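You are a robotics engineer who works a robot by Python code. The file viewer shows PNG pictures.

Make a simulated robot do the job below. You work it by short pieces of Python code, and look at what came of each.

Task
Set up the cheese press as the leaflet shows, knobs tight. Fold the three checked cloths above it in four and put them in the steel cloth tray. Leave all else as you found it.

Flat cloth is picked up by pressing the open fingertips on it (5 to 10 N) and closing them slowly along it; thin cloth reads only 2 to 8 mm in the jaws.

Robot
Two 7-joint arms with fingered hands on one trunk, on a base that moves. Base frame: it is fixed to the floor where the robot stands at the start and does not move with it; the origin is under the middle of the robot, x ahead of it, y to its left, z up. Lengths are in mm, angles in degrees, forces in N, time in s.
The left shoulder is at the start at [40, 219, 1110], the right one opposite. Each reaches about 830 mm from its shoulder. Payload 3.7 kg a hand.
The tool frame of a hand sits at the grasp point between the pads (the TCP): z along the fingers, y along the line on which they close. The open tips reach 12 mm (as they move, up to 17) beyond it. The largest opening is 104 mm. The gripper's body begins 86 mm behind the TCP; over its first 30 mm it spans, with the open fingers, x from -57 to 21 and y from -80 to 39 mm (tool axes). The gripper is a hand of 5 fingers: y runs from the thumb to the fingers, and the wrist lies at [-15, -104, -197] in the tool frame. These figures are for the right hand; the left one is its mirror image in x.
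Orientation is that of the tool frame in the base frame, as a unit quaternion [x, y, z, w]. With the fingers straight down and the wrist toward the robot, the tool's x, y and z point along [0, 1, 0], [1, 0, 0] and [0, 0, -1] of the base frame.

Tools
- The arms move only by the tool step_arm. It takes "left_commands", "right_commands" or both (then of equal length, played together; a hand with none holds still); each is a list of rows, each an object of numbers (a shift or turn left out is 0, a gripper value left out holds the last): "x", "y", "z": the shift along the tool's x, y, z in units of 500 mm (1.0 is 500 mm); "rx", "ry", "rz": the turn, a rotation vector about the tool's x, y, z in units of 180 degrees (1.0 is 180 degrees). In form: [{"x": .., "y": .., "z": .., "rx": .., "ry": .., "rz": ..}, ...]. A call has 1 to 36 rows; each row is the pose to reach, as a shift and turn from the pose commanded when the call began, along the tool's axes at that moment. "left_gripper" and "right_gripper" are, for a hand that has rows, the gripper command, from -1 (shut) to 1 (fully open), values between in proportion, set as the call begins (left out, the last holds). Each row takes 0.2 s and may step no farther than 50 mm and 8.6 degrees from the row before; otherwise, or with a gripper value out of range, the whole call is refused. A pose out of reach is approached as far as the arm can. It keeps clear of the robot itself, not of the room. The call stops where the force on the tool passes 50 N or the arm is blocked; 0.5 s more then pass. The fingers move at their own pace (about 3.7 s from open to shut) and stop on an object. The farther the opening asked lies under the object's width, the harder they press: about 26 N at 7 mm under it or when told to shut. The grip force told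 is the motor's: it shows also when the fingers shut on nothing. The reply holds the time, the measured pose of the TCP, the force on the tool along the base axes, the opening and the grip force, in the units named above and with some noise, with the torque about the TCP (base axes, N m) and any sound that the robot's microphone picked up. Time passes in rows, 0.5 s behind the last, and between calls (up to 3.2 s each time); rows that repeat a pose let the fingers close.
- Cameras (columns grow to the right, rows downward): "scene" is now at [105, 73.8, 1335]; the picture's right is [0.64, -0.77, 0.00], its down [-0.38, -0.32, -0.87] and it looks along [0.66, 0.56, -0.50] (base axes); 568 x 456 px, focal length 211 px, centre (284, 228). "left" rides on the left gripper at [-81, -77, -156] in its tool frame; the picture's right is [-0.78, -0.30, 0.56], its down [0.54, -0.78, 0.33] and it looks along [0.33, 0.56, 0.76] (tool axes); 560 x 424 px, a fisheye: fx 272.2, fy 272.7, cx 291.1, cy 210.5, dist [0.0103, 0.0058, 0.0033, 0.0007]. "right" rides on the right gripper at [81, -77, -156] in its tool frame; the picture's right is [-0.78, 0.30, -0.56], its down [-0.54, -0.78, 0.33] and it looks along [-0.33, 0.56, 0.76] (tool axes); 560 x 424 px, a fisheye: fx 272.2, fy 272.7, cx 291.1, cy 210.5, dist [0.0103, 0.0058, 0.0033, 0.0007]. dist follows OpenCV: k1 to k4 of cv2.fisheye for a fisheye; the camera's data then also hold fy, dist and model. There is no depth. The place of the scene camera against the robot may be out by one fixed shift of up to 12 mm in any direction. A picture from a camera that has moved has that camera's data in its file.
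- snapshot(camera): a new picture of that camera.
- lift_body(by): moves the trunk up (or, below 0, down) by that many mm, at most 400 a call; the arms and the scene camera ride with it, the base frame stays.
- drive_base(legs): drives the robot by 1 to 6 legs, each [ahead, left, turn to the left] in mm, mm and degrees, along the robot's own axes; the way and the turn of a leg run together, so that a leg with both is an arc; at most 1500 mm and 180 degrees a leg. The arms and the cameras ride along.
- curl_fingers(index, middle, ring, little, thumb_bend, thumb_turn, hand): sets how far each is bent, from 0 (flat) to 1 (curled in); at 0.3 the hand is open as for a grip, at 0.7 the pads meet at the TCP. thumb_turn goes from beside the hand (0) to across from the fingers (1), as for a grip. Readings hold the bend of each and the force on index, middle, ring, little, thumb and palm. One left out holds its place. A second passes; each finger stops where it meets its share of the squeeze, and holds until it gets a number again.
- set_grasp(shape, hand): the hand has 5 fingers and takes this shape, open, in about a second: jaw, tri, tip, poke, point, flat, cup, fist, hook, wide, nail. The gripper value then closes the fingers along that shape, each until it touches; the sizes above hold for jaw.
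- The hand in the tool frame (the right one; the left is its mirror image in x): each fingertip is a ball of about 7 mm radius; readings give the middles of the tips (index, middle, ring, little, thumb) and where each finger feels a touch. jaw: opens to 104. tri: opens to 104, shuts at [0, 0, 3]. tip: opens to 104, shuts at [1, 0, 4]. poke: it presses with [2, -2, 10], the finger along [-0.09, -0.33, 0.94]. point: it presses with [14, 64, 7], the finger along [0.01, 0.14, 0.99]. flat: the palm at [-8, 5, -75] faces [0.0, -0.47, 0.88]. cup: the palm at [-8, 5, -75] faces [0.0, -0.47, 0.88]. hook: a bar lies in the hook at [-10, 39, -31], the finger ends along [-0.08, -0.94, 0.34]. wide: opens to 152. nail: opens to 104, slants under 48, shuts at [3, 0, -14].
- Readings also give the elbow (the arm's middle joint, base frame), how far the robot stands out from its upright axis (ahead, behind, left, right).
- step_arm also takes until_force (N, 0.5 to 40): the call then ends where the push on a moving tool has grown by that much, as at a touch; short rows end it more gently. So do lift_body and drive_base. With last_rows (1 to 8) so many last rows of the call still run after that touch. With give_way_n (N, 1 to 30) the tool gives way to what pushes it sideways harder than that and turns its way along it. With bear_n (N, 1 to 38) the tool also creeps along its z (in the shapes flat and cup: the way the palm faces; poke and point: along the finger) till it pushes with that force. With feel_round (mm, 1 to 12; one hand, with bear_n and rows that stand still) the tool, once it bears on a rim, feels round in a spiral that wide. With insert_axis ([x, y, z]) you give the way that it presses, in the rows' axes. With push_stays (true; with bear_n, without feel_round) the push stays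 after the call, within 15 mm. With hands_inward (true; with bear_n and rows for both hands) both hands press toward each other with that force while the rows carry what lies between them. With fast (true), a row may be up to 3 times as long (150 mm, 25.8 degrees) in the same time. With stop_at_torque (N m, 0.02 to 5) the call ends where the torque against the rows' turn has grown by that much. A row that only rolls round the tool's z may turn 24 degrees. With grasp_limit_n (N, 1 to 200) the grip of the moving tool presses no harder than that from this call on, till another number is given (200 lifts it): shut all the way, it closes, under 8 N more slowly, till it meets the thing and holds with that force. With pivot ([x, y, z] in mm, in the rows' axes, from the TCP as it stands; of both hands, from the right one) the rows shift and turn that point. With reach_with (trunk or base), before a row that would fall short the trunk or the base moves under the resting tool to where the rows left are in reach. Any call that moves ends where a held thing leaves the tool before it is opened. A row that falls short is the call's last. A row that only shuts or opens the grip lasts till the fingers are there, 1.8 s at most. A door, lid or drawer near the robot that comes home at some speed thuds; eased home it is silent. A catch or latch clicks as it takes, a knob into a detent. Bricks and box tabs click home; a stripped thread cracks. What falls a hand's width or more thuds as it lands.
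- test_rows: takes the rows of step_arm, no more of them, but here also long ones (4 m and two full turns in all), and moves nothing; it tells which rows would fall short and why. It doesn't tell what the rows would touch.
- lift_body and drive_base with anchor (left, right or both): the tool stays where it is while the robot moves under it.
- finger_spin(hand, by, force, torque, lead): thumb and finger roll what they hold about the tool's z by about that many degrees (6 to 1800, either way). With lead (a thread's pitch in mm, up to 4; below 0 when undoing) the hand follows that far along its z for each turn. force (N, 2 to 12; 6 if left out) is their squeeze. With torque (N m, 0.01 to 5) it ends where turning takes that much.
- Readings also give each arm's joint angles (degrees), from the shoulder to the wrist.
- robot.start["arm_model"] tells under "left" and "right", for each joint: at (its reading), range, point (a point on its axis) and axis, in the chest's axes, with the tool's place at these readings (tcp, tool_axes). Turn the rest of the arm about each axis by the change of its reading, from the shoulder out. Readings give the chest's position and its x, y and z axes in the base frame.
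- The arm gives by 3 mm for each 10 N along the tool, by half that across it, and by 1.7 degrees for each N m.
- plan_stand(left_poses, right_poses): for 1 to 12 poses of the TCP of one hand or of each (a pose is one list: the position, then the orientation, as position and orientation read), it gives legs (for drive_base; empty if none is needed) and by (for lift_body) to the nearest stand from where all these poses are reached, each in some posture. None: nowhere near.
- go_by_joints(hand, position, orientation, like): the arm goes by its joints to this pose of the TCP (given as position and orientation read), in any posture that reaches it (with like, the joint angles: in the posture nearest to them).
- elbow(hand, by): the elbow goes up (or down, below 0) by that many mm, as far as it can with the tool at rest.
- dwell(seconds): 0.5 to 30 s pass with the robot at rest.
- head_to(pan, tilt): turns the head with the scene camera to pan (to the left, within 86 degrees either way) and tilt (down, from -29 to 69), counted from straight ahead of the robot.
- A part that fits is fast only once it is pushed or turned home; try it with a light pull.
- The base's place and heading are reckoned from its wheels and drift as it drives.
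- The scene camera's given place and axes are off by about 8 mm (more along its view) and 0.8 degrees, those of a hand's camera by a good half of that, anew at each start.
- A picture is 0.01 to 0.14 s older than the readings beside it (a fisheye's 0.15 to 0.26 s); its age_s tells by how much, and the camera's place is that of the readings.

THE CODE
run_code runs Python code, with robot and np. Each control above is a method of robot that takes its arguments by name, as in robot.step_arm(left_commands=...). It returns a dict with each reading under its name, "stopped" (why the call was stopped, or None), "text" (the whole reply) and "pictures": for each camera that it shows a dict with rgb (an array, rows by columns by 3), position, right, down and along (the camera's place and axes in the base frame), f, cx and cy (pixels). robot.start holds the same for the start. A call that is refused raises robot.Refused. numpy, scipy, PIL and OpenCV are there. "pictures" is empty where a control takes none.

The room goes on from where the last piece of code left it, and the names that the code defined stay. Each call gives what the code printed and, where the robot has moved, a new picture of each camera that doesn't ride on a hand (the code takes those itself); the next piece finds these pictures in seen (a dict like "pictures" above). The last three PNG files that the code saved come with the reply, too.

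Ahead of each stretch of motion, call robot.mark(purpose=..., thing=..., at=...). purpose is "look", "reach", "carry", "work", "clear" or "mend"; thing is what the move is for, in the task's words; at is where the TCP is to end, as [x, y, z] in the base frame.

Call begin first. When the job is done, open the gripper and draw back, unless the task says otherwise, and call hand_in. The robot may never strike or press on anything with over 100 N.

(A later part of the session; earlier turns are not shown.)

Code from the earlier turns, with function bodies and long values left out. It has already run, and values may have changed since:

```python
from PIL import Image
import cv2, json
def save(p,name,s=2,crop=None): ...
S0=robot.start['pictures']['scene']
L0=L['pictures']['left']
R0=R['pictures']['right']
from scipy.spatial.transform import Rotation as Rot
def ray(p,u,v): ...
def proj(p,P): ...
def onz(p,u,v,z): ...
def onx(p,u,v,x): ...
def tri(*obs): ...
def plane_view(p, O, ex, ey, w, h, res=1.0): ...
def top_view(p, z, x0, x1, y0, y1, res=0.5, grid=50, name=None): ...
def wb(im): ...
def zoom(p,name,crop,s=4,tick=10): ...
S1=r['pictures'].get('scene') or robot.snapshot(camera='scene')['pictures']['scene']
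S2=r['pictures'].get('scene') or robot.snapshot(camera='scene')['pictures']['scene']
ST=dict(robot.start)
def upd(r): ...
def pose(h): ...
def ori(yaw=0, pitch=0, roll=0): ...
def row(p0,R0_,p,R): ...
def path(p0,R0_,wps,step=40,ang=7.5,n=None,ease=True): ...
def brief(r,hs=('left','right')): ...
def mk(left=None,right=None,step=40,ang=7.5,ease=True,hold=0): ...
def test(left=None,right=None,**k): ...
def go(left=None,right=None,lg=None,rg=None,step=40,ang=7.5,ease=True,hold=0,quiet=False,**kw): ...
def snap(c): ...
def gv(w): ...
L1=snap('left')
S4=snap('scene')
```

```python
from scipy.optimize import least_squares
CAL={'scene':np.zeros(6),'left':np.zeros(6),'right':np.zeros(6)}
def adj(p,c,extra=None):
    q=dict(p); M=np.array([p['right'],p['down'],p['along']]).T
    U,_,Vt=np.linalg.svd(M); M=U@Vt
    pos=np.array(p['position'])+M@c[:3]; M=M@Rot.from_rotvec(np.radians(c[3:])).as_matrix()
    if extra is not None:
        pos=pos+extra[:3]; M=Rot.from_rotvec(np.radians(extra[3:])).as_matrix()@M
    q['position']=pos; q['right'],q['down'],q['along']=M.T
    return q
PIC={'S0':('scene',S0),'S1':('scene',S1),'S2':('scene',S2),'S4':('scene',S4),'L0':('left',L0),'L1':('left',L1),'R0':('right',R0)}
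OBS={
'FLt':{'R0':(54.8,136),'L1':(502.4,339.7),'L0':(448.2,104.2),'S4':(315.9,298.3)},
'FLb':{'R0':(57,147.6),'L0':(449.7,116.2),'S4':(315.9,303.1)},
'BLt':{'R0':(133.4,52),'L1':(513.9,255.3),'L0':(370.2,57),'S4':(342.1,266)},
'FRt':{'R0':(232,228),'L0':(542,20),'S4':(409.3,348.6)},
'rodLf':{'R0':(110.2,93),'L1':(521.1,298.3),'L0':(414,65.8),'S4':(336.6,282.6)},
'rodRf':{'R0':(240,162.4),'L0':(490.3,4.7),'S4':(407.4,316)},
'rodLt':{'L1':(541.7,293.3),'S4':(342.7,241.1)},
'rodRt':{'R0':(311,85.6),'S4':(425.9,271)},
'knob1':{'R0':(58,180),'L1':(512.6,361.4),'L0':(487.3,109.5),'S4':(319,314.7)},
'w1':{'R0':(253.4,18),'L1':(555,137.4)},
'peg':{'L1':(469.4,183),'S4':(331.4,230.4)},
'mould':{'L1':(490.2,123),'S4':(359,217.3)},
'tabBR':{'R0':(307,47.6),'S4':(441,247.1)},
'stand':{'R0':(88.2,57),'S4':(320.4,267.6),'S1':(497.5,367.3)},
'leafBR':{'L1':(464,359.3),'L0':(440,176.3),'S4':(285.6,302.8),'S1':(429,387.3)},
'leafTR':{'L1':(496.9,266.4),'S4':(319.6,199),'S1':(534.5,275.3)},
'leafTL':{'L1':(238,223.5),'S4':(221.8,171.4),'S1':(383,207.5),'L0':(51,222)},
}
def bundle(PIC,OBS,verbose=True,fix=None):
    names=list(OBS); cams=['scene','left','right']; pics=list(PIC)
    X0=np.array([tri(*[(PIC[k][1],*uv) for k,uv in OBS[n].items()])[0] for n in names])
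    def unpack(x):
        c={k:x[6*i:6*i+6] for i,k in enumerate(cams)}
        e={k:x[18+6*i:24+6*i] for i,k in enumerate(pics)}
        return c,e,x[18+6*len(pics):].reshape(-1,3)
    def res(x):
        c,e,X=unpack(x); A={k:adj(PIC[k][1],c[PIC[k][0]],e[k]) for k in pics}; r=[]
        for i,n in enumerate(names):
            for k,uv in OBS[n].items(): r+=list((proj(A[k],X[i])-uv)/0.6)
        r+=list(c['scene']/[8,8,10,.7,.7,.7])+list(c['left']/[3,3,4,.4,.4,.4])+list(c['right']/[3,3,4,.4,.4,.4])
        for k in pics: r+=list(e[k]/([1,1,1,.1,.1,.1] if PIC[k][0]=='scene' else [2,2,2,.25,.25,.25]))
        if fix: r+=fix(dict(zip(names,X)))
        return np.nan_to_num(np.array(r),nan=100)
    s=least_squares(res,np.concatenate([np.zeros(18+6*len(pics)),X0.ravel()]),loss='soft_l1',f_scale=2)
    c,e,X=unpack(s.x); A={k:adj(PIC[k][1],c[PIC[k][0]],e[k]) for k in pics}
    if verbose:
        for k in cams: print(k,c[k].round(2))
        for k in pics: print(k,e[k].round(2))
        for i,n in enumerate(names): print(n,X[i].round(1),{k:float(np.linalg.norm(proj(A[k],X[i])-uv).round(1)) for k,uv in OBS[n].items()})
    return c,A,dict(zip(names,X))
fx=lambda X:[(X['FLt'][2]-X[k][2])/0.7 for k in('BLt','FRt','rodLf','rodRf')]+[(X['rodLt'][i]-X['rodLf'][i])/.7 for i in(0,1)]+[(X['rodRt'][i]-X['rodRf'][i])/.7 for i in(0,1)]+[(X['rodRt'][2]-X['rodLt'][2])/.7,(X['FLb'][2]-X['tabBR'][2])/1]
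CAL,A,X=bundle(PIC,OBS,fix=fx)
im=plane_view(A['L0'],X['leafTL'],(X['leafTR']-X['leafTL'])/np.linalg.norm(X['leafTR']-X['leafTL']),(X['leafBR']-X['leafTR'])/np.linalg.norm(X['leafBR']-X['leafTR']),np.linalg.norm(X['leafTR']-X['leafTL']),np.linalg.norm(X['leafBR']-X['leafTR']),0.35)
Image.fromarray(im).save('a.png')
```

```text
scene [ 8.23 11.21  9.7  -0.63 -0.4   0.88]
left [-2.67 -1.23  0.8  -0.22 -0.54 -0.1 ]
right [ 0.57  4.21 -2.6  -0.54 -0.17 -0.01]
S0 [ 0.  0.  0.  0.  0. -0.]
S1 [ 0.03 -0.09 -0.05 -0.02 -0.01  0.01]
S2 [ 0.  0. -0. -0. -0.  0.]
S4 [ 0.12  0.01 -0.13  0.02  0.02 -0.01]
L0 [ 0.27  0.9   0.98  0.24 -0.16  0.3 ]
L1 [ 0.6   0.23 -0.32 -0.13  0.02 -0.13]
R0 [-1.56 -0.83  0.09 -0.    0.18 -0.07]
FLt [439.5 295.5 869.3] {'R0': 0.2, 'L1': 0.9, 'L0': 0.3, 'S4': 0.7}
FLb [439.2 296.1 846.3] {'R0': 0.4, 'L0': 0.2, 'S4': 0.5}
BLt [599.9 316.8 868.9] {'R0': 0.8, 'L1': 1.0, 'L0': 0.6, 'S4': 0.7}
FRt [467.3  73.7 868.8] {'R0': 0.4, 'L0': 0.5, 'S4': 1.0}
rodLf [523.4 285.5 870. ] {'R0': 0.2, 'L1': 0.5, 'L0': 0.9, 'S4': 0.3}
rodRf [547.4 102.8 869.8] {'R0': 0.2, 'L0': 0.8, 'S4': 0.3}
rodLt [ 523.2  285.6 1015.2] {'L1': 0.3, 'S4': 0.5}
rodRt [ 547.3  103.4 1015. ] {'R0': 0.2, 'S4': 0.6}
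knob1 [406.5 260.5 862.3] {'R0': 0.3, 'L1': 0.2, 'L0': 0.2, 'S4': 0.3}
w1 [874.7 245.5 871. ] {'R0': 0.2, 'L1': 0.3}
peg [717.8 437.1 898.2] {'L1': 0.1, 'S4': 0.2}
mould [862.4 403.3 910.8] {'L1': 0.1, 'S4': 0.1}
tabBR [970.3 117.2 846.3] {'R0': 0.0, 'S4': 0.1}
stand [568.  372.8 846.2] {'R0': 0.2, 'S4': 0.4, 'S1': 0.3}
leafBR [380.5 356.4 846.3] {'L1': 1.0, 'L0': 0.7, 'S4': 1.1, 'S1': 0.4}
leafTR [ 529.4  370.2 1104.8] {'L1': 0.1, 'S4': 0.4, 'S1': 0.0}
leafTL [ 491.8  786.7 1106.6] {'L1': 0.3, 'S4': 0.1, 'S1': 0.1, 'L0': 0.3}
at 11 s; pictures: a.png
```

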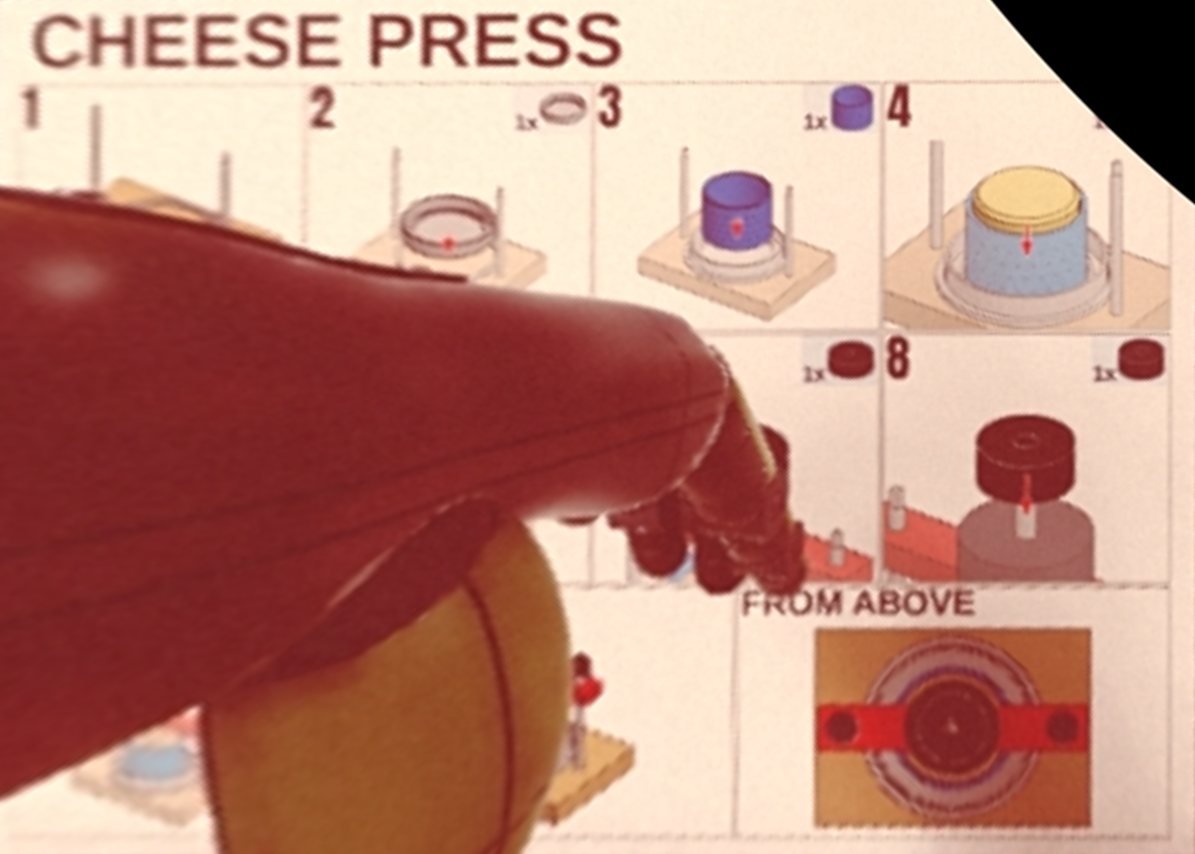

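```python
from scipy.ndimage import map_coordinates, gaussian_filter
from scipy.optimize import minimize
TZ=846.3
def cs(c): return adj(snap(c),CAL[c])
def circ(c,r,z,n=72,a0=0,a1=360):
    a=np.radians(np.linspace(a0,a1,n)); return np.stack([c[0]+r*np.cos(a),c[1]+r*np.sin(a),np.full(n,z,float)],1)
def cyl(c,r,z0,z1): return [circ(c,r,z0),circ(c,r,z1)]
def overlay(p,curves,name=None,crop=None,s=5,pad=15,gam=1.0,maxw=1400):
    if crop is None:
        uv=np.vstack([proj(p,c) for c in curves]); uv=uv[~np.isnan(uv).any(1)]
        crop=(int(max(0,uv[:,0].min()-pad)),int(max(0,uv[:,1].min()-pad)),int(min(p['rgb'].shape[1],uv[:,0].max()+pad)),int(min(p['rgb'].shape[0],uv[:,1].max()+pad)))
    s=min(s,maxw/(crop[2]-crop[0]),1200/(crop[3]-crop[1]))
    q=dict(p)
    if gam!=1: q['rgb']=(255*(np.asarray(p['rgb'])/255.)**gam).astype(np.uint8)
    o=zoom(q,None,crop,s)
    for c in curves:
        uv=(proj(p,np.atleast_2d(c))-crop[:2])*s
        for u in uv:
            if not np.isnan(u).any(): cv2.circle(o,(int(round(u[0])),int(round(u[1]))),1 if len(uv)>1 else 3,(0,255,0),-1)
    if name: Image.fromarray(o).save(name)
    return o
def tile(ims,name,cols=None):
    cols=cols or len(ims); rows=[]
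    for i in range(0,len(ims),cols):
        g=ims[i:i+cols]; H=max(a.shape[0] for a in g)
        rows.append(np.hstack([np.pad(a,((0,H-a.shape[0]),(0,4),(0,0))) for a in g]))
    W=max(a.shape[1] for a in rows)
    Image.fromarray(np.vstack([np.pad(a,((0,4),(0,W-a.shape[1]),(0,0))) for a in rows])).save(name)
def fit_circle(obs,x0,fixed={}):
    # obs: list of (pic, [(u,v),...]); x=(cx,cy,z,r)
    free=[i for i in range(4) if i not in fixed]
    def full(y):
        x=np.array(x0,float); x[free]=y
        for i,v in fixed.items(): x[i]=v
        return x
    def res(y):
        x=full(y); r=[]
        for p,pts in obs:
            C=proj(p,circ(x[:2],x[3],x[2],1441))
            for uv in pts: r.append(np.nanmin(np.linalg.norm(C-uv,axis=1)))
        return r
    s=least_squares(res,np.array(x0,float)[free],diff_step=None,x_scale=1,jac='3-point')
    return full(s.x).round(1),np.sqrt(np.mean(s.fun**2)).round(2)
parts={'drip':cyl((725,245),66,TZ,TZ+26),'mould':cyl((862,403),50,TZ,911),'fol':cyl((718,437),44,TZ,TZ+10)+cyl((718,437),15,TZ+10,898),
'w1':cyl((874.7,245.5),40,TZ,873),'knob1':cyl((406.5,260.5),13,TZ,864),'knob2':cyl((779,138),13,TZ,864),'ring':[circ((535.4,194.2),71,873),circ((535.4,194.2),76,873)],
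'w2':cyl((568,885),30,TZ,873)}
allc=sum(parts.values(),[])
overlay(A['R0'],allc,'a.png',(30,0,330,210));overlay(A['L1'],allc,'b.png',(260,90,560,260));overlay(A['S4'],allc,'c.png',(300,200,460,340),8)
```

```text
at 11 s; pictures: a.png, b.png, c.png
```

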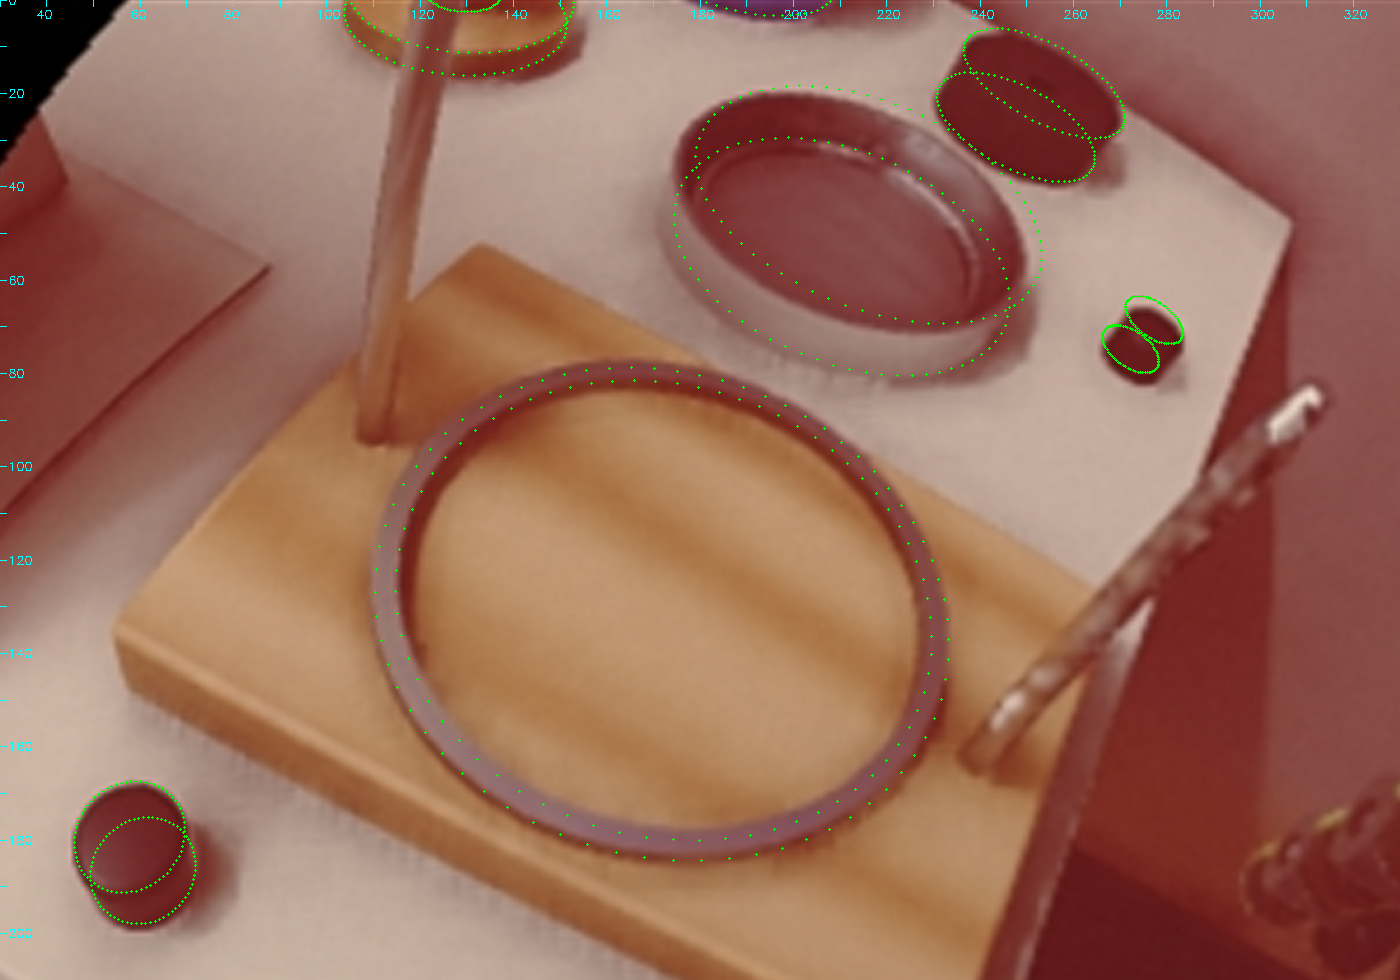

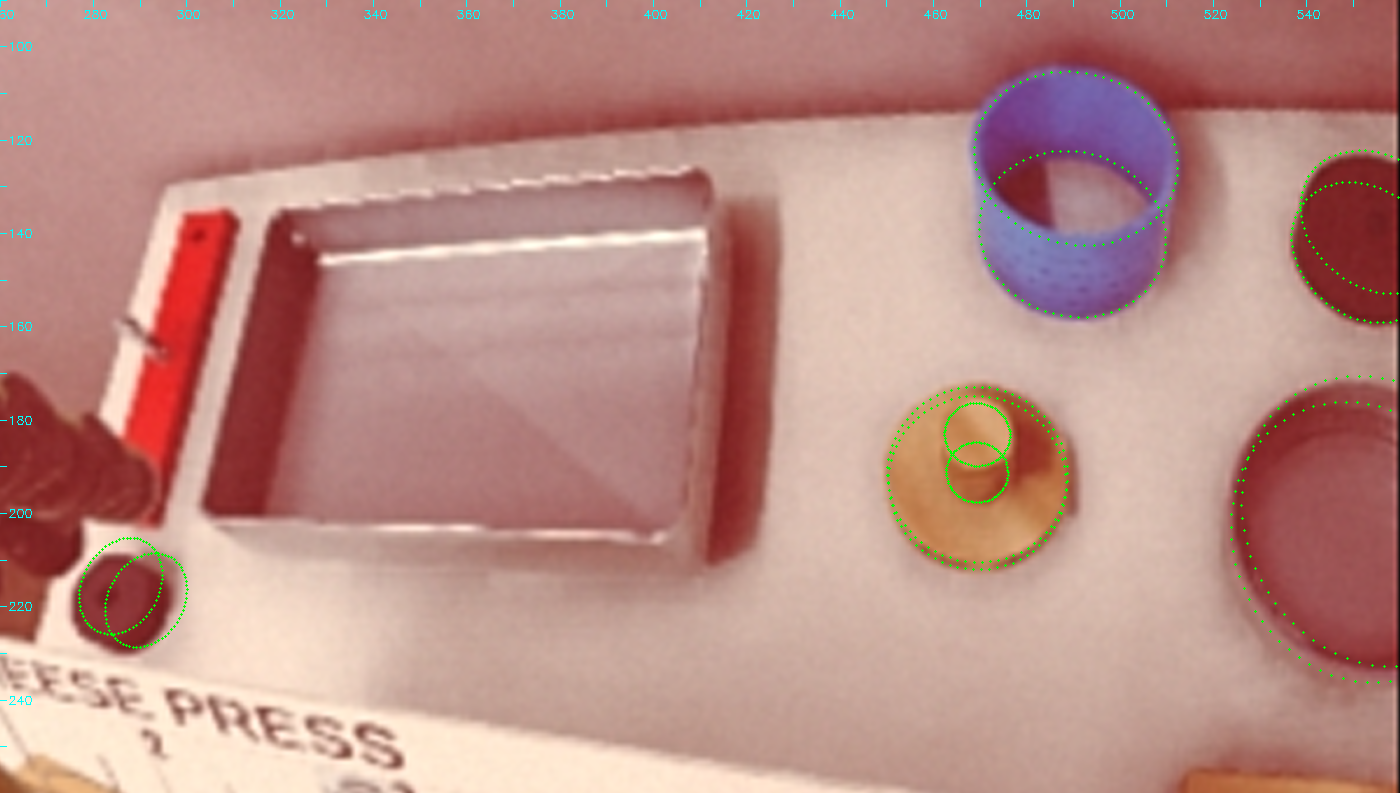

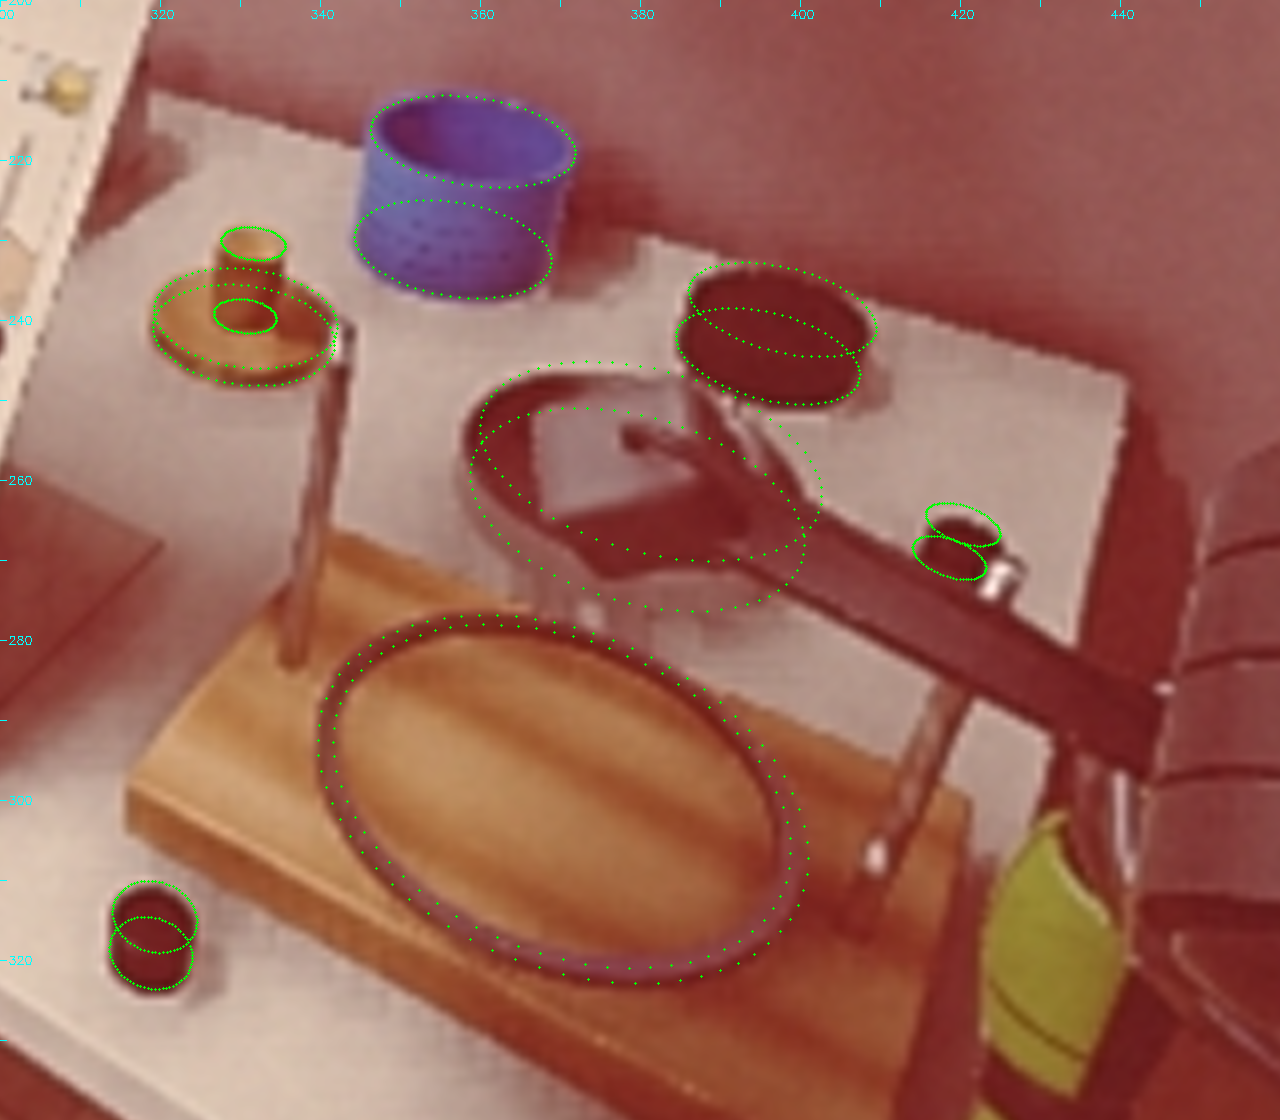

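```python
robot.mark(purpose="look",thing="room in front of the table",at=[424,54,981])
upd(robot.head_to(pan=15,tilt=66))
S5=cs('scene'); save(S5,'a.png',2.5)
zoom(R0,'b.png',(20,300,260,424),5)
TH=np.radians(7.4); EU=np.array([np.cos(TH),np.sin(TH),0]); EV=np.array([-np.sin(TH),np.cos(TH),0]); EZ=np.array([0,0,1.])
def uv_(p): p=np.array(list(p)+[0]*(3-len(p)),float); return np.array([p@EU,p@EV,p[2]]).round(1)
def W(u,v,z): return u*EU+v*EV+z*EZ
for k in X: print(k,uv_(X[k]))
for n,o in {'mount':[('S0',494,47),('S2',103,87.5)],'blueBR':[('S0',440,124),('S2',86,156)],'blueTR':[('S0',476,27),('S2',58.5,68)],'yTR':[('S0',254,59),('S1',500,92.5)],'yBR':[('S0',255,119),('S1',478,161),('L1',247,56)],'yBL':[('S0',214.5,118),('S1',417,155),('L1',179,92.5)],'yTL':[('S0',206,66),('S1',424,105),('L1',111,43)],'gBL':[('S0',269,121),('S1',499,163),('L1',286,44)],'gBR':[('S0',329.5,124.5),('L1',458,4)]}.items():
    P,e=tri(*[(A[k],u,v) for k,u,v in o]); print(n,uv_(P),e)
print('legL',uv_(onz(A['S4'],227,342,0)))
```

```text
FLt [473.9 236.5 869.3]
FLb [473.7 237.1 846.3]
BLt [635.7 236.9 868.9]
FRt [472.9  12.9 868.8]
rodLf [555.8 215.8 870. ]
rodRf [556.1  31.5 869.8]
rodLt [ 555.7  215.8 1015.2]
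rodRt [ 556.1   32.1 1015. ]
knob1 [436.6 206.  862.3]
w1 [899.1 130.8 871. ]
peg [768.1 341.  898.2]
mould [907.2 288.9 910.8]
tabBR [977.3  -8.8 846.3]
stand [611.2 296.5 846.2]
leafBR [423.3 304.4 846.3]
leafTR [ 572.6  298.9 1104.8]
leafTL [ 589.   716.8 1106.6]
mount [ 959.6  -20.6 1434. ] [2.0, 2.0]
blueBR [ 782.1   41.8 1275.9] [2.1, 2.1]
blueTR [ 804.4   33.8 1446.2] [0.3, 0.3]
yTR [ 787.4  591.  1443.4] [1.3, 1.3]
yBR [ 808.2  616.7 1272.2] [4.5, 12.0, 7.9]
yBL [ 804.9  832.5 1272.6] [4.2, 3.6, 1.1]
yTL [ 830.8  868.9 1451.1] [1.9, 0.8, 1.9]
gBL [ 810.4  555.2 1267. ] [3.7, 4.1, 1.1]
gBR [ 813.1  328.5 1262.4] [0.2, 0.2]
legL [508.4 853.1   0. ]
at 12 s; pictures: scene, a.png, b.png
```

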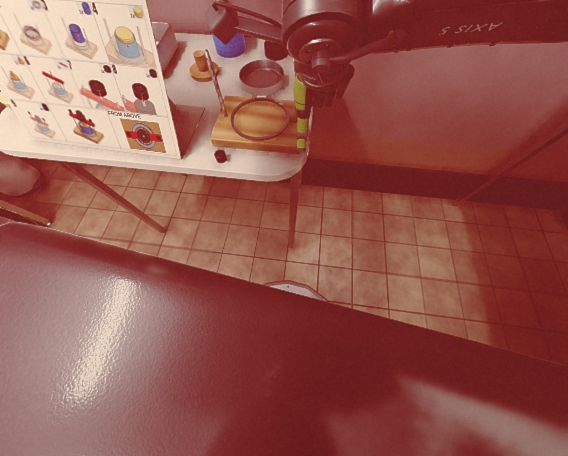

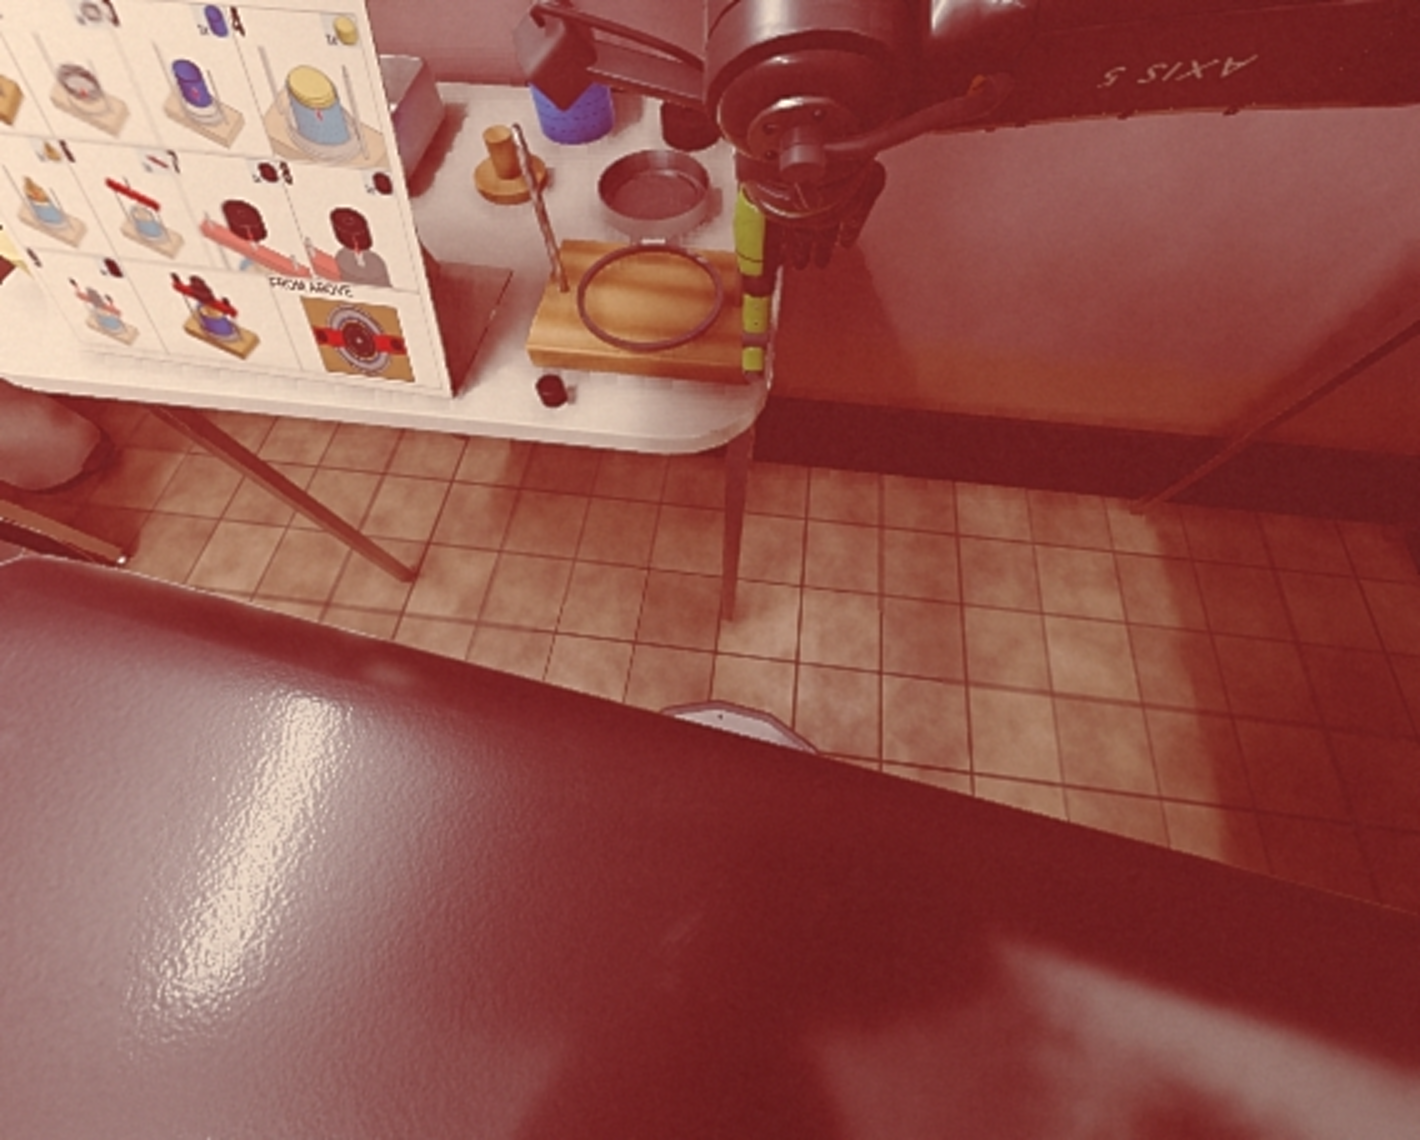

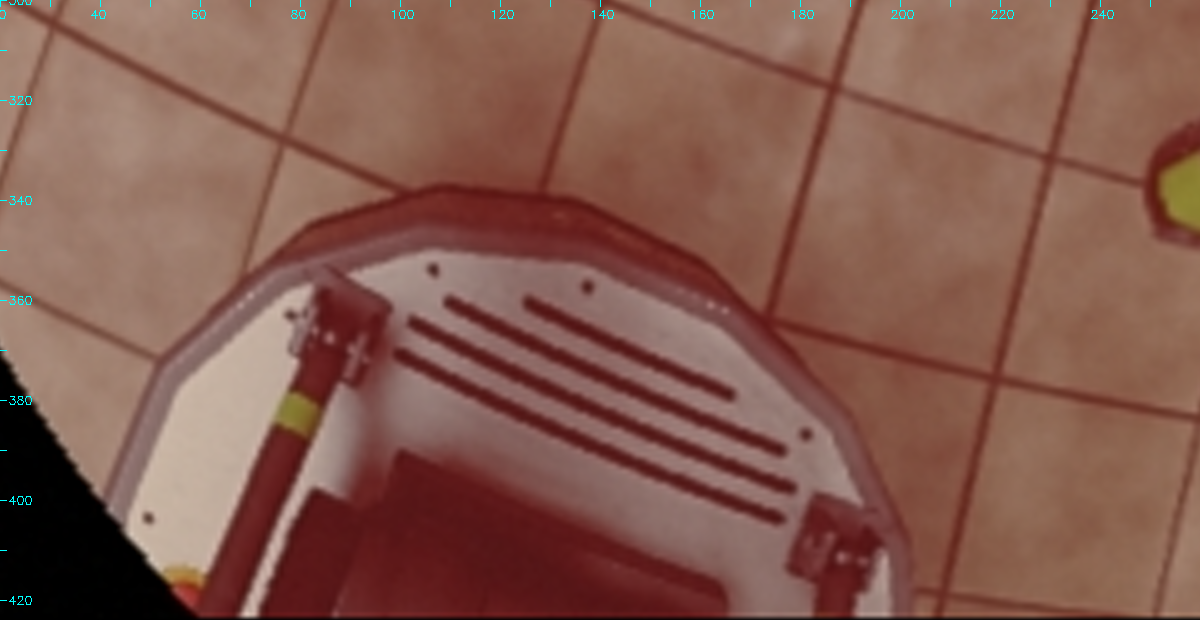

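```python
print(S5['position'])
for z in (1180,1220,1260): print(z,[onz(S5,u,v,z).round() for u,v in((20,223),(284,292),(560,362))])
print('legR',uv_(onz(S5,292,247,0)),'legL',uv_(onz(S5,164,231,0)),'wall',uv_(onz(S5,340,188,0)),uv_(onz(S5,560,208,0)))
for z in (250,300,350): print([onz(A['R0'],u,v,z).round() for u,v in((100,390),(164,416),(137,340),(52,372),(200,405))])
AM=robot.start['arm_model']
def fk(h,q):
    m=AM[h]; Rr=np.eye(3); t=np.zeros(3); pts=[];axs=[]
    for i in range(7):
        a=np.array(m['axis'][i]);a=a/np.linalg.norm(a); p=np.array(m['point'][i])
        pts.append(Rr@p+t); axs.append(Rr@a)
        Ri=Rot.from_rotvec(a*np.radians(q[i]-m['at'][i])).as_matrix()
        t=Rr@(p-Ri@p)+t; Rr=Rr@Ri
    return Rr@np.array(m['tcp'])+t, Rr@np.array(m['tool_axes']).T, np.array(pts), np.array(axs)
def ik(h,p,Rm,q0,it=80,marg=4):
    q=np.array(q0,float); rg=np.array(AM[h]['range']); lo=rg[:,0]+marg;hi=rg[:,1]-marg
    for _ in range(it):
        P,M,pts,axs=fk(h,q)
        e=np.concatenate([(p-P)/300,Rot.from_matrix(Rm@M.T).as_rotvec()])
        if np.linalg.norm(e)<2e-3: break
        J=np.vstack([np.cross(axs,P-pts).T/300,axs.T])
        for k in range(2):
            dq=np.degrees(J.T@np.linalg.solve(J@J.T+0.004*np.eye(6),e))
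            bad=((q<=lo+1e-6)&(dq<0))|((q>=hi-1e-6)&(dq>0))
            if not bad.any(): break
            J[:,bad]=0
        dq*=min(1,20/np.abs(dq).max()); q=np.clip(q+dq,lo,hi)
    return q,np.linalg.norm(e)
def chest_of(stand): # u,v,heading(base frame deg),z
    return W(stand[0],stand[1],stand[3]),Rot.from_euler('z',stand[2],degrees=True).as_matrix()
def sols(h,p,R,stand,n=14,seed=0):
    c,C=chest_of(stand); rs=np.random.RandomState(seed); rg=np.array(AM[h]['range']); out=[]
    for i in range(n):
        q0=ST[h+'_joint angles'] if i==0 else rg[:,0]+(rg[:,1]-rg[:,0])*(0.15+0.7*rs.rand(7))
        q,e=ik(h,C.T@(p-c),C.T@R.as_matrix(),q0)
        if e<3e-3: out.append((q.round(),uv_(C@fk(h,q)[2][3]+c).round(),np.minimum(q-rg[:,0],rg[:,1]-q).min().round()))
    return out
def O(yaw=0,pitch=0,roll=0): return ori(yaw+7.4,pitch,roll)
print(fk('left',ST['left_joint angles'])[0]+ST['chest position'],ST['left_position'])
for nm,h,p,R in [('drip','right',W(747,155,855),O(0)),('press','right',W(556,124,880),O(0)),('press45','right',W(556,124,900),O(45)),('mould','right',W(907,289,895),O(90,0,-15)),('mould0','right',W(907,289,895),O(90,0,0)),('w1','right',W(899,131,865),O(45)),('knob1','right',W(437,206,860),O(0)),('rodL','right',W(556,216,1030),O(0)),('rodR','right',W(556,32,1030),O(0)),('bar','left',W(835,825,865),O(-90)),('barP','left',W(556,124,1030),O(0)),('barP-','left',W(556,124,990),O(0))]:
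    for st in [(240,330,7.4,1110),(240,430,7.4,1160),(240,330,7.4,1230)]:
        s=sols(h,p,R,st,8); s.sort(key=lambda a:-a[2]); print(nm,st,len(s),s[:1])
```

```text
[  84.23384805   10.69066511 1263.30520024]
1180 [array([  93.,  134., 1180.]), array([  93.,   14., 1180.]), array([  94.,  -81., 1180.])]
1220 [array([  89.,   75., 1220.]), array([  89.,   12., 1220.]), array([  89.,  -37., 1220.])]
1260 [array([  85.,   16., 1260.]), array([  85.,   11., 1260.]), array([  85.,    7., 1260.])]
legR [498.7  14.    0. ] legL [508.7 855.8   0. ] wall [ 974.4 -276.7    0. ] [  983.  -1738.1     0. ]
[array([ 74., 103., 250.]), array([  75., -105.,  250.]), array([269.,  61., 250.]), array([ 52., 252., 250.]), array([ 151., -201.,  250.])]
[array([ 89., 105., 300.]), array([ 90., -91., 300.]), array([273.,  65., 300.]), array([ 68., 245., 300.]), array([ 162., -182.,  300.])]
[array([104., 106., 350.]), array([105., -78., 350.]), array([277.,  69., 350.]), array([ 84., 238., 350.]), array([ 172., -164.,  350.])]
[ 468.99850462  507.09959022 1283.98365377] [469.8, 510.3, 1280.0]
drip (240, 330, 7.4, 1110) 4 [(array([  96.,   47., -108.,  113., -130.,   64., -101.]), array([ 509., -111., 1126.]), np.float64(31.0))]
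drip (240, 430, 7.4, 1160) 4 [(array([  92.,   60., -114.,  110., -134.,   50., -110.]), array([ 454.,  -58., 1159.]), np.float64(30.0))]
drip (240, 330, 7.4, 1230) 4 [(array([ 17.,  13., -18., 104.,   6., -82.,  20.]), array([390.,  43., 939.]), np.float64(33.0))]
press (240, 330, 7.4, 1110) 0 []
press (240, 430, 7.4, 1160) 0 []
press (240, 330, 7.4, 1230) 0 []
press45 (240, 330, 7.4, 1110) 0 []
press45 (240, 430, 7.4, 1160) 6 [(array([ -20.,   55.,   26.,  133., -101.,   79.,  161.]), array([238., -55., 988.]), np.float64(11.0))]
press45 (240, 330, 7.4, 1230) 6 [(array([  92.,   76., -127.,  137., -140.,   34., -143.]), array([ 370., -196., 1221.]), np.float64(7.0))]
mould (240, 330, 7.4, 1110) 4 [(array([ 77.,   5., -48.,  33.,  79., -74., -76.]), array([ 592.,   98., 1053.]), np.float64(28.0))]
mould (240, 430, 7.4, 1160) 6 [(array([  71.,   13.,  -41.,   34., -102.,   77.,   92.]), array([ 579.,  149., 1074.]), np.float64(32.0))]
mould (240, 330, 7.4, 1230) 0 []
mould0 (240, 330, 7.4, 1110) 0 []
mould0 (240, 430, 7.4, 1160) 0 []
mould0 (240, 330, 7.4, 1230) 0 []
w1 (240, 330, 7.4, 1110) 5 [(array([ 64.,  22., -35.,  54.,  62., -75., -32.]), array([554.,  -2., 994.]), np.float64(40.0))]
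w1 (240, 430, 7.4, 1160) 5 [(array([  62.,   24.,  -22.,   40., -120.,   75.,  127.]), array([ 546.,   85., 1038.]), np.float64(38.0))]
w1 (240, 330, 7.4, 1230) 6 [(array([ 54.,  12., -16.,  42.,  46., -68., -48.]), array([ 542.,   47., 1062.]), np.float64(35.0))]
knob1 (240, 330, 7.4, 1110) 0 []
knob1 (240, 430, 7.4, 1160) 0 []
code14:27: RuntimeWarning: divide by zero encountered in scalar divide
  dq*=min(1,20/np.abs(dq).max()); q=np.clip(q+dq,lo,hi)
knob1 (240, 330, 7.4, 1230) 0 []
rodL (240, 330, 7.4, 1110) 0 []
rodL (240, 430, 7.4, 1160) 0 []
rodL (240, 330, 7.4, 1230) 0 []
rodR (240, 330, 7.4, 1110) 0 []
rodR (240, 430, 7.4, 1160) 5 [(array([ 114.,  109.,  -92.,  136.,  -98.,   77., -152.]), array([ 202.,  -98., 1124.]), np.float64(8.0))]
rodR (240, 330, 7.4, 1230) 0 []
bar (240, 330, 7.4, 1110) 0 []
bar (240, 430, 7.4, 1160) 0 []
bar (240, 330, 7.4, 1230) 0 []
barP (240, 330, 7.4, 1110) 0 []
barP (240, 430, 7.4, 1160) 0 []
barP (240, 330, 7.4, 1230) 0 []
barP- (240, 330, 7.4, 1110) 0 []
barP- (240, 430, 7.4, 1160) 0 []
barP- (240, 330, 7.4, 1230) 0 []
at 12 s; pictures: none, as the robot has not moved
```

```python
import warnings; warnings.filterwarnings('ignore')
print(O(90,0,-20).as_matrix().round(2))
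tests=[('press0','right',W(556,124,880),O(0)),('press25','right',W(556,124,880),O(25)),('mouldP','right',W(556,124,915),O(25,0,-20)),('mould','right',W(907,289,888),O(90,0,-20)),('w1','right',W(899,131,865),O(0)),('w1P','right',W(556,124,1060),O(25)),('cheeseP','left',W(556,124,970),O(-50)),('w2P','left',W(556,124,1090),O(-50))]
for st in [(200,430,7.4,1110),(200,480,7.4,1110),(230,500,7.4,1110),(230,500,7.4,1160),(230,550,7.4,1110),(200,480,17.4,1110),(180,400,17.4,1110),(180,480,27.4,1110)]:
    o=[]
    for nm,h,p,R in tests:
        s=sols(h,p,R,st,10); s.sort(key=lambda a:-a[2]); o.append(f"{nm}:{s[0][2] if s else None}")
    print(st,o)
```

```text
[[-0.93 -0.13  0.34]
 [-0.12  0.99  0.04]
 [-0.34 -0.   -0.94]]
(200, 430, 7.4, 1110) ['press0:None', 'press25:9.0', 'mouldP:None', 'mould:None', 'w1:49.0', 'w1P:16.0', 'cheeseP:None', 'w2P:None']
(200, 480, 7.4, 1110) ['press0:7.0', 'press25:15.0', 'mouldP:None', 'mould:None', 'w1:45.0', 'w1P:15.0', 'cheeseP:None', 'w2P:None']
(230, 500, 7.4, 1110) ['press0:5.0', 'press25:13.0', 'mouldP:None', 'mould:34.0', 'w1:38.0', 'w1P:13.0', 'cheeseP:None', 'w2P:None']
(230, 500, 7.4, 1160) ['press0:7.0', 'press25:14.0', 'mouldP:None', 'mould:30.0', 'w1:54.0', 'w1P:16.0', 'cheeseP:None', 'w2P:None']
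(230, 550, 7.4, 1110) ['press0:12.0', 'press25:14.0', 'mouldP:7.0', 'mould:26.0', 'w1:40.0', 'w1P:13.0', 'cheeseP:None', 'w2P:None']
(200, 480, 17.4, 1110) ['press0:None', 'press25:11.0', 'mouldP:None', 'mould:38.0', 'w1:35.0', 'w1P:11.0', 'cheeseP:None', 'w2P:None']
(180, 400, 17.4, 1110) ['press0:None', 'press25:None', 'mouldP:None', 'mould:31.0', 'w1:36.0', 'w1P:12.0', 'cheeseP:None', 'w2P:None']
(180, 480, 27.4, 1110) ['press0:None', 'press25:9.0', 'mouldP:None', 'mould:36.0', 'w1:31.0', 'w1P:8.0', 'cheeseP:None', 'w2P:None']
at 12 s; pictures: none, as the robot has not moved
```

```python
tests=[('drip','right',W(747,155,855),O(0)),('press0','right',W(556,124,880),O(0)),('mouldP','right',W(556,124,915),O(20,0,-20)),('fol','right',W(768,341,885),O(30)),('folP','right',W(556,124,1030),O(20)),('w1P','right',W(556,124,1080),O(10)),('cheese','left',W(560,790,890),O(0)),('w2','left',W(668,800,865),O(0)),('cheeseP','left',W(556,124,970),O(-50)),('w2P','left',W(556,124,1090),O(-50)),('barP','left',W(556,124,1040),O(0))]
for st in [(110,330,7.4,1110),(110,330,7.4,1200),(120,280,7.4,1200),(130,380,7.4,1200),(110,200,7.4,1200)]:
    o=[]
    for nm,h,p,R in tests:
        s=sols(h,p,R,st,10); s.sort(key=lambda a:-a[2]); o.append(f"{nm}:{s[0][2] if s else None}")
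    print(st,o)
print(robot.plan_stand(right_poses=[list(W(907,289,888))+list(O(90,0,-20).as_quat()),list(W(556,124,915))+list(O(20,0,-20).as_quat())]))
```

```text
(110, 330, 7.4, 1110) ['drip:42.0', 'press0:16.0', 'mouldP:13.0', 'fol:26.0', 'folP:23.0', 'w1P:26.0', 'cheese:38.0', 'w2:26.0', 'cheeseP:19.0', 'w2P:18.0', 'barP:5.0']
(110, 330, 7.4, 1200) ['drip:52.0', 'press0:21.0', 'mouldP:17.0', 'fol:24.0', 'folP:19.0', 'w1P:19.0', 'cheese:42.0', 'w2:34.0', 'cheeseP:18.0', 'w2P:19.0', 'barP:5.0']
(120, 280, 7.4, 1200) ['drip:37.0', 'press0:20.0', 'mouldP:16.0', 'fol:22.0', 'folP:16.0', 'w1P:17.0', 'cheese:49.0', 'w2:35.0', 'cheeseP:28.0', 'w2P:28.0', 'barP:12.0']
(130, 380, 7.4, 1200) ['drip:37.0', 'press0:18.0', 'mouldP:12.0', 'fol:33.0', 'folP:17.0', 'w1P:16.0', 'cheese:31.0', 'w2:30.0', 'cheeseP:9.0', 'w2P:10.0', 'barP:None']
(110, 200, 7.4, 1200) ['drip:35.0', 'press0:23.0', 'mouldP:25.0', 'fol:None', 'folP:21.0', 'w1P:23.0', 'cheese:60.0', 'w2:35.0', 'cheeseP:34.0', 'w2P:30.0', 'barP:23.0']
{'stopped': None, 'text': 'legs: [[300.0, 600.0, 0.0], [0.0, 0.0, 15.0]]\nby: 100.0', 'legs': [[300.0, 600.0, 0.0], [0.0, 0.0, 15.0]], 'by': 100.0, 'pictures': {}}
at 12 s; pictures: scene
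```

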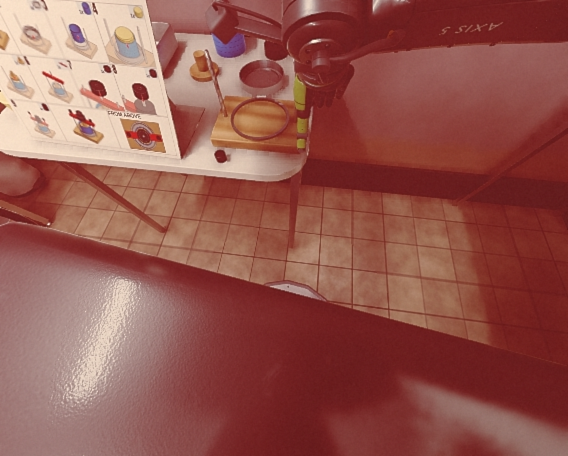

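```python
robot.mark(purpose="reach",thing="drip tray of the cheese press",at=[float(x) for x in W(700,150,1080)])
upd(robot.lift_body(by=90))
lw=[([380,540,1300],ori(25)),([355,570,1110],ori(0))]; rw=[([585,-140,1080],ori(0))]
t=test(left=lw,right=rw)
if 'every row' in t['text']:
    go(left=lw,right=rw)
    r=upd(robot.set_grasp(shape='wide',hand='right')); print(r['right_fingertips'],r['right_grip_width'],r['stands out'])
```

```text
9 rows: every row is in reach
left fingertips at the last pose, as now bent (base frame): [[412.0, 562.0, 1110.0], [413.0, 579.0, 1109.0], [414.0, 596.0, 1113.0], [411.0, 611.0, 1132.0], [295.0, 568.0, 1110.0]]
right fingertips at the last pose, as now bent (base frame): [[642.0, -135.0, 1078.0], [643.0, -152.0, 1077.0], [644.0, -169.0, 1081.0], [641.0, -184.0, 1100.0], [525.0, -141.0, 1079.0]]
t 16.9 stopped: None
left p [354.2, 567.7, 1113.4] y [1. 0. 0.] z [ 0.  0. -1.] F [-0.1, 0.0, 0.1] T [0.0, 0.0, 0.0] w 103.7 gf 0.0 ff [0.0, 0.1, 0.1, 0.0, 0.0, 0.0] q [5.5, 67.1, 46.1, 97.8, 71.9, -104.0, -9.2] el [63.9, 517.2, 1092.0]
right p [583.9, -141.0, 1081.6] y [ 1.  0. -0.] z [-0. -0. -1.] F [0.1, 0.2, 0.6] T [-0.05, 0.06, -0.01] w 103.7 gf 0.0 ff [0.0, 0.0, 0.1, 0.0, 0.0, 0.0] q [104.2, 36.3, -95.5, 93.2, -110.1, 72.5, -119.2] el [299.9, -391.0, 1264.0]
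  >> left joints allow a turn about the tool's z of: [50.0, -210.0]
  >> right joints allow a turn about the tool's z of: [110.0, -30.0]
[[6.0, 81.5, -13.6], [-10.7, 80.6, -10.8], [-27.9, 79.2, -12.8], [-44.3, 71.5, -32.3], [0.2, -83.1, -13.6]] 149.3 [680.0, 320.0, 630.0, 460.0]
at 18 s; pictures: scene
```

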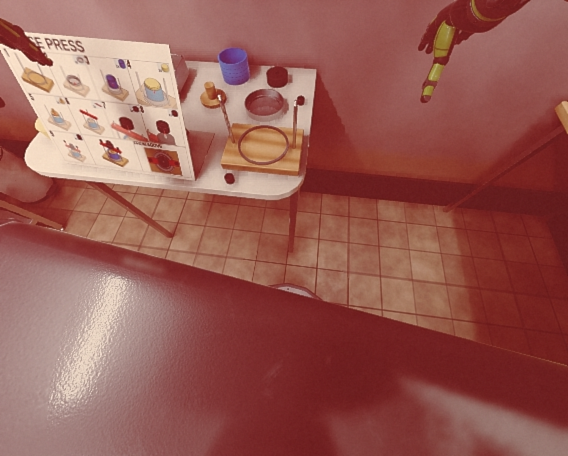

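```python
r=upd(robot.drive_base(legs=[[82,298,7.3]])); brief(r); print(r['robot x, y, heading'],r['chest position'])
upd(robot.head_to(pan=-5,tilt=42))
S6=cs('scene');R1=cs('right');L2=cs('left')
parts['drip']=cyl((721,250),66.5,TZ,TZ+26); parts['knob2']=cyl((770,138),13,TZ,863); parts['w2']=cyl((560,880),28,TZ,871)
allc=sum(parts.values(),[])
overlay(R1,allc,'a.png',(0,0,560,424),2.5); overlay(L2,allc,'b.png',(0,0,560,424),2.5); overlay(S6,allc,'c.png',(0,60,480,330),3)
```

```text
t 20.7 stopped: None
left p [345.2, 910.6, 1112.9] y [ 0.99  0.13 -0.  ] z [ 0. -0. -1.] F [0.0, 0.0, 0.0] T [0.01, 0.01, 0.0] w 103.7 gf 0.0 ff [0.1, 0.0, 0.0, 0.0, 0.0, 0.1] q [5.4, 67.1, 46.1, 97.8, 71.9, -104.1, -9.2] el [64.1, 823.0, 1092.1]
right p [662.4, 236.1, 1081.4] y [ 0.99  0.13 -0.  ] z [-0. -0. -1.] F [0.2, 0.2, 0.8] T [-0.04, 0.09, -0.01] w 151.8 gf 0.0 ff [0.0, 0.0, 0.1, 0.1, 0.0, 0.0] q [104.2, 36.4, -95.5, 93.1, -110.1, 72.5, -119.2] el [412.1, -47.9, 1264.2]
[64.6, 305.2, 7.3] [67.0, 305.0, 1199.9]
at 22 s; pictures: scene, a.png, b.png, c.png
```

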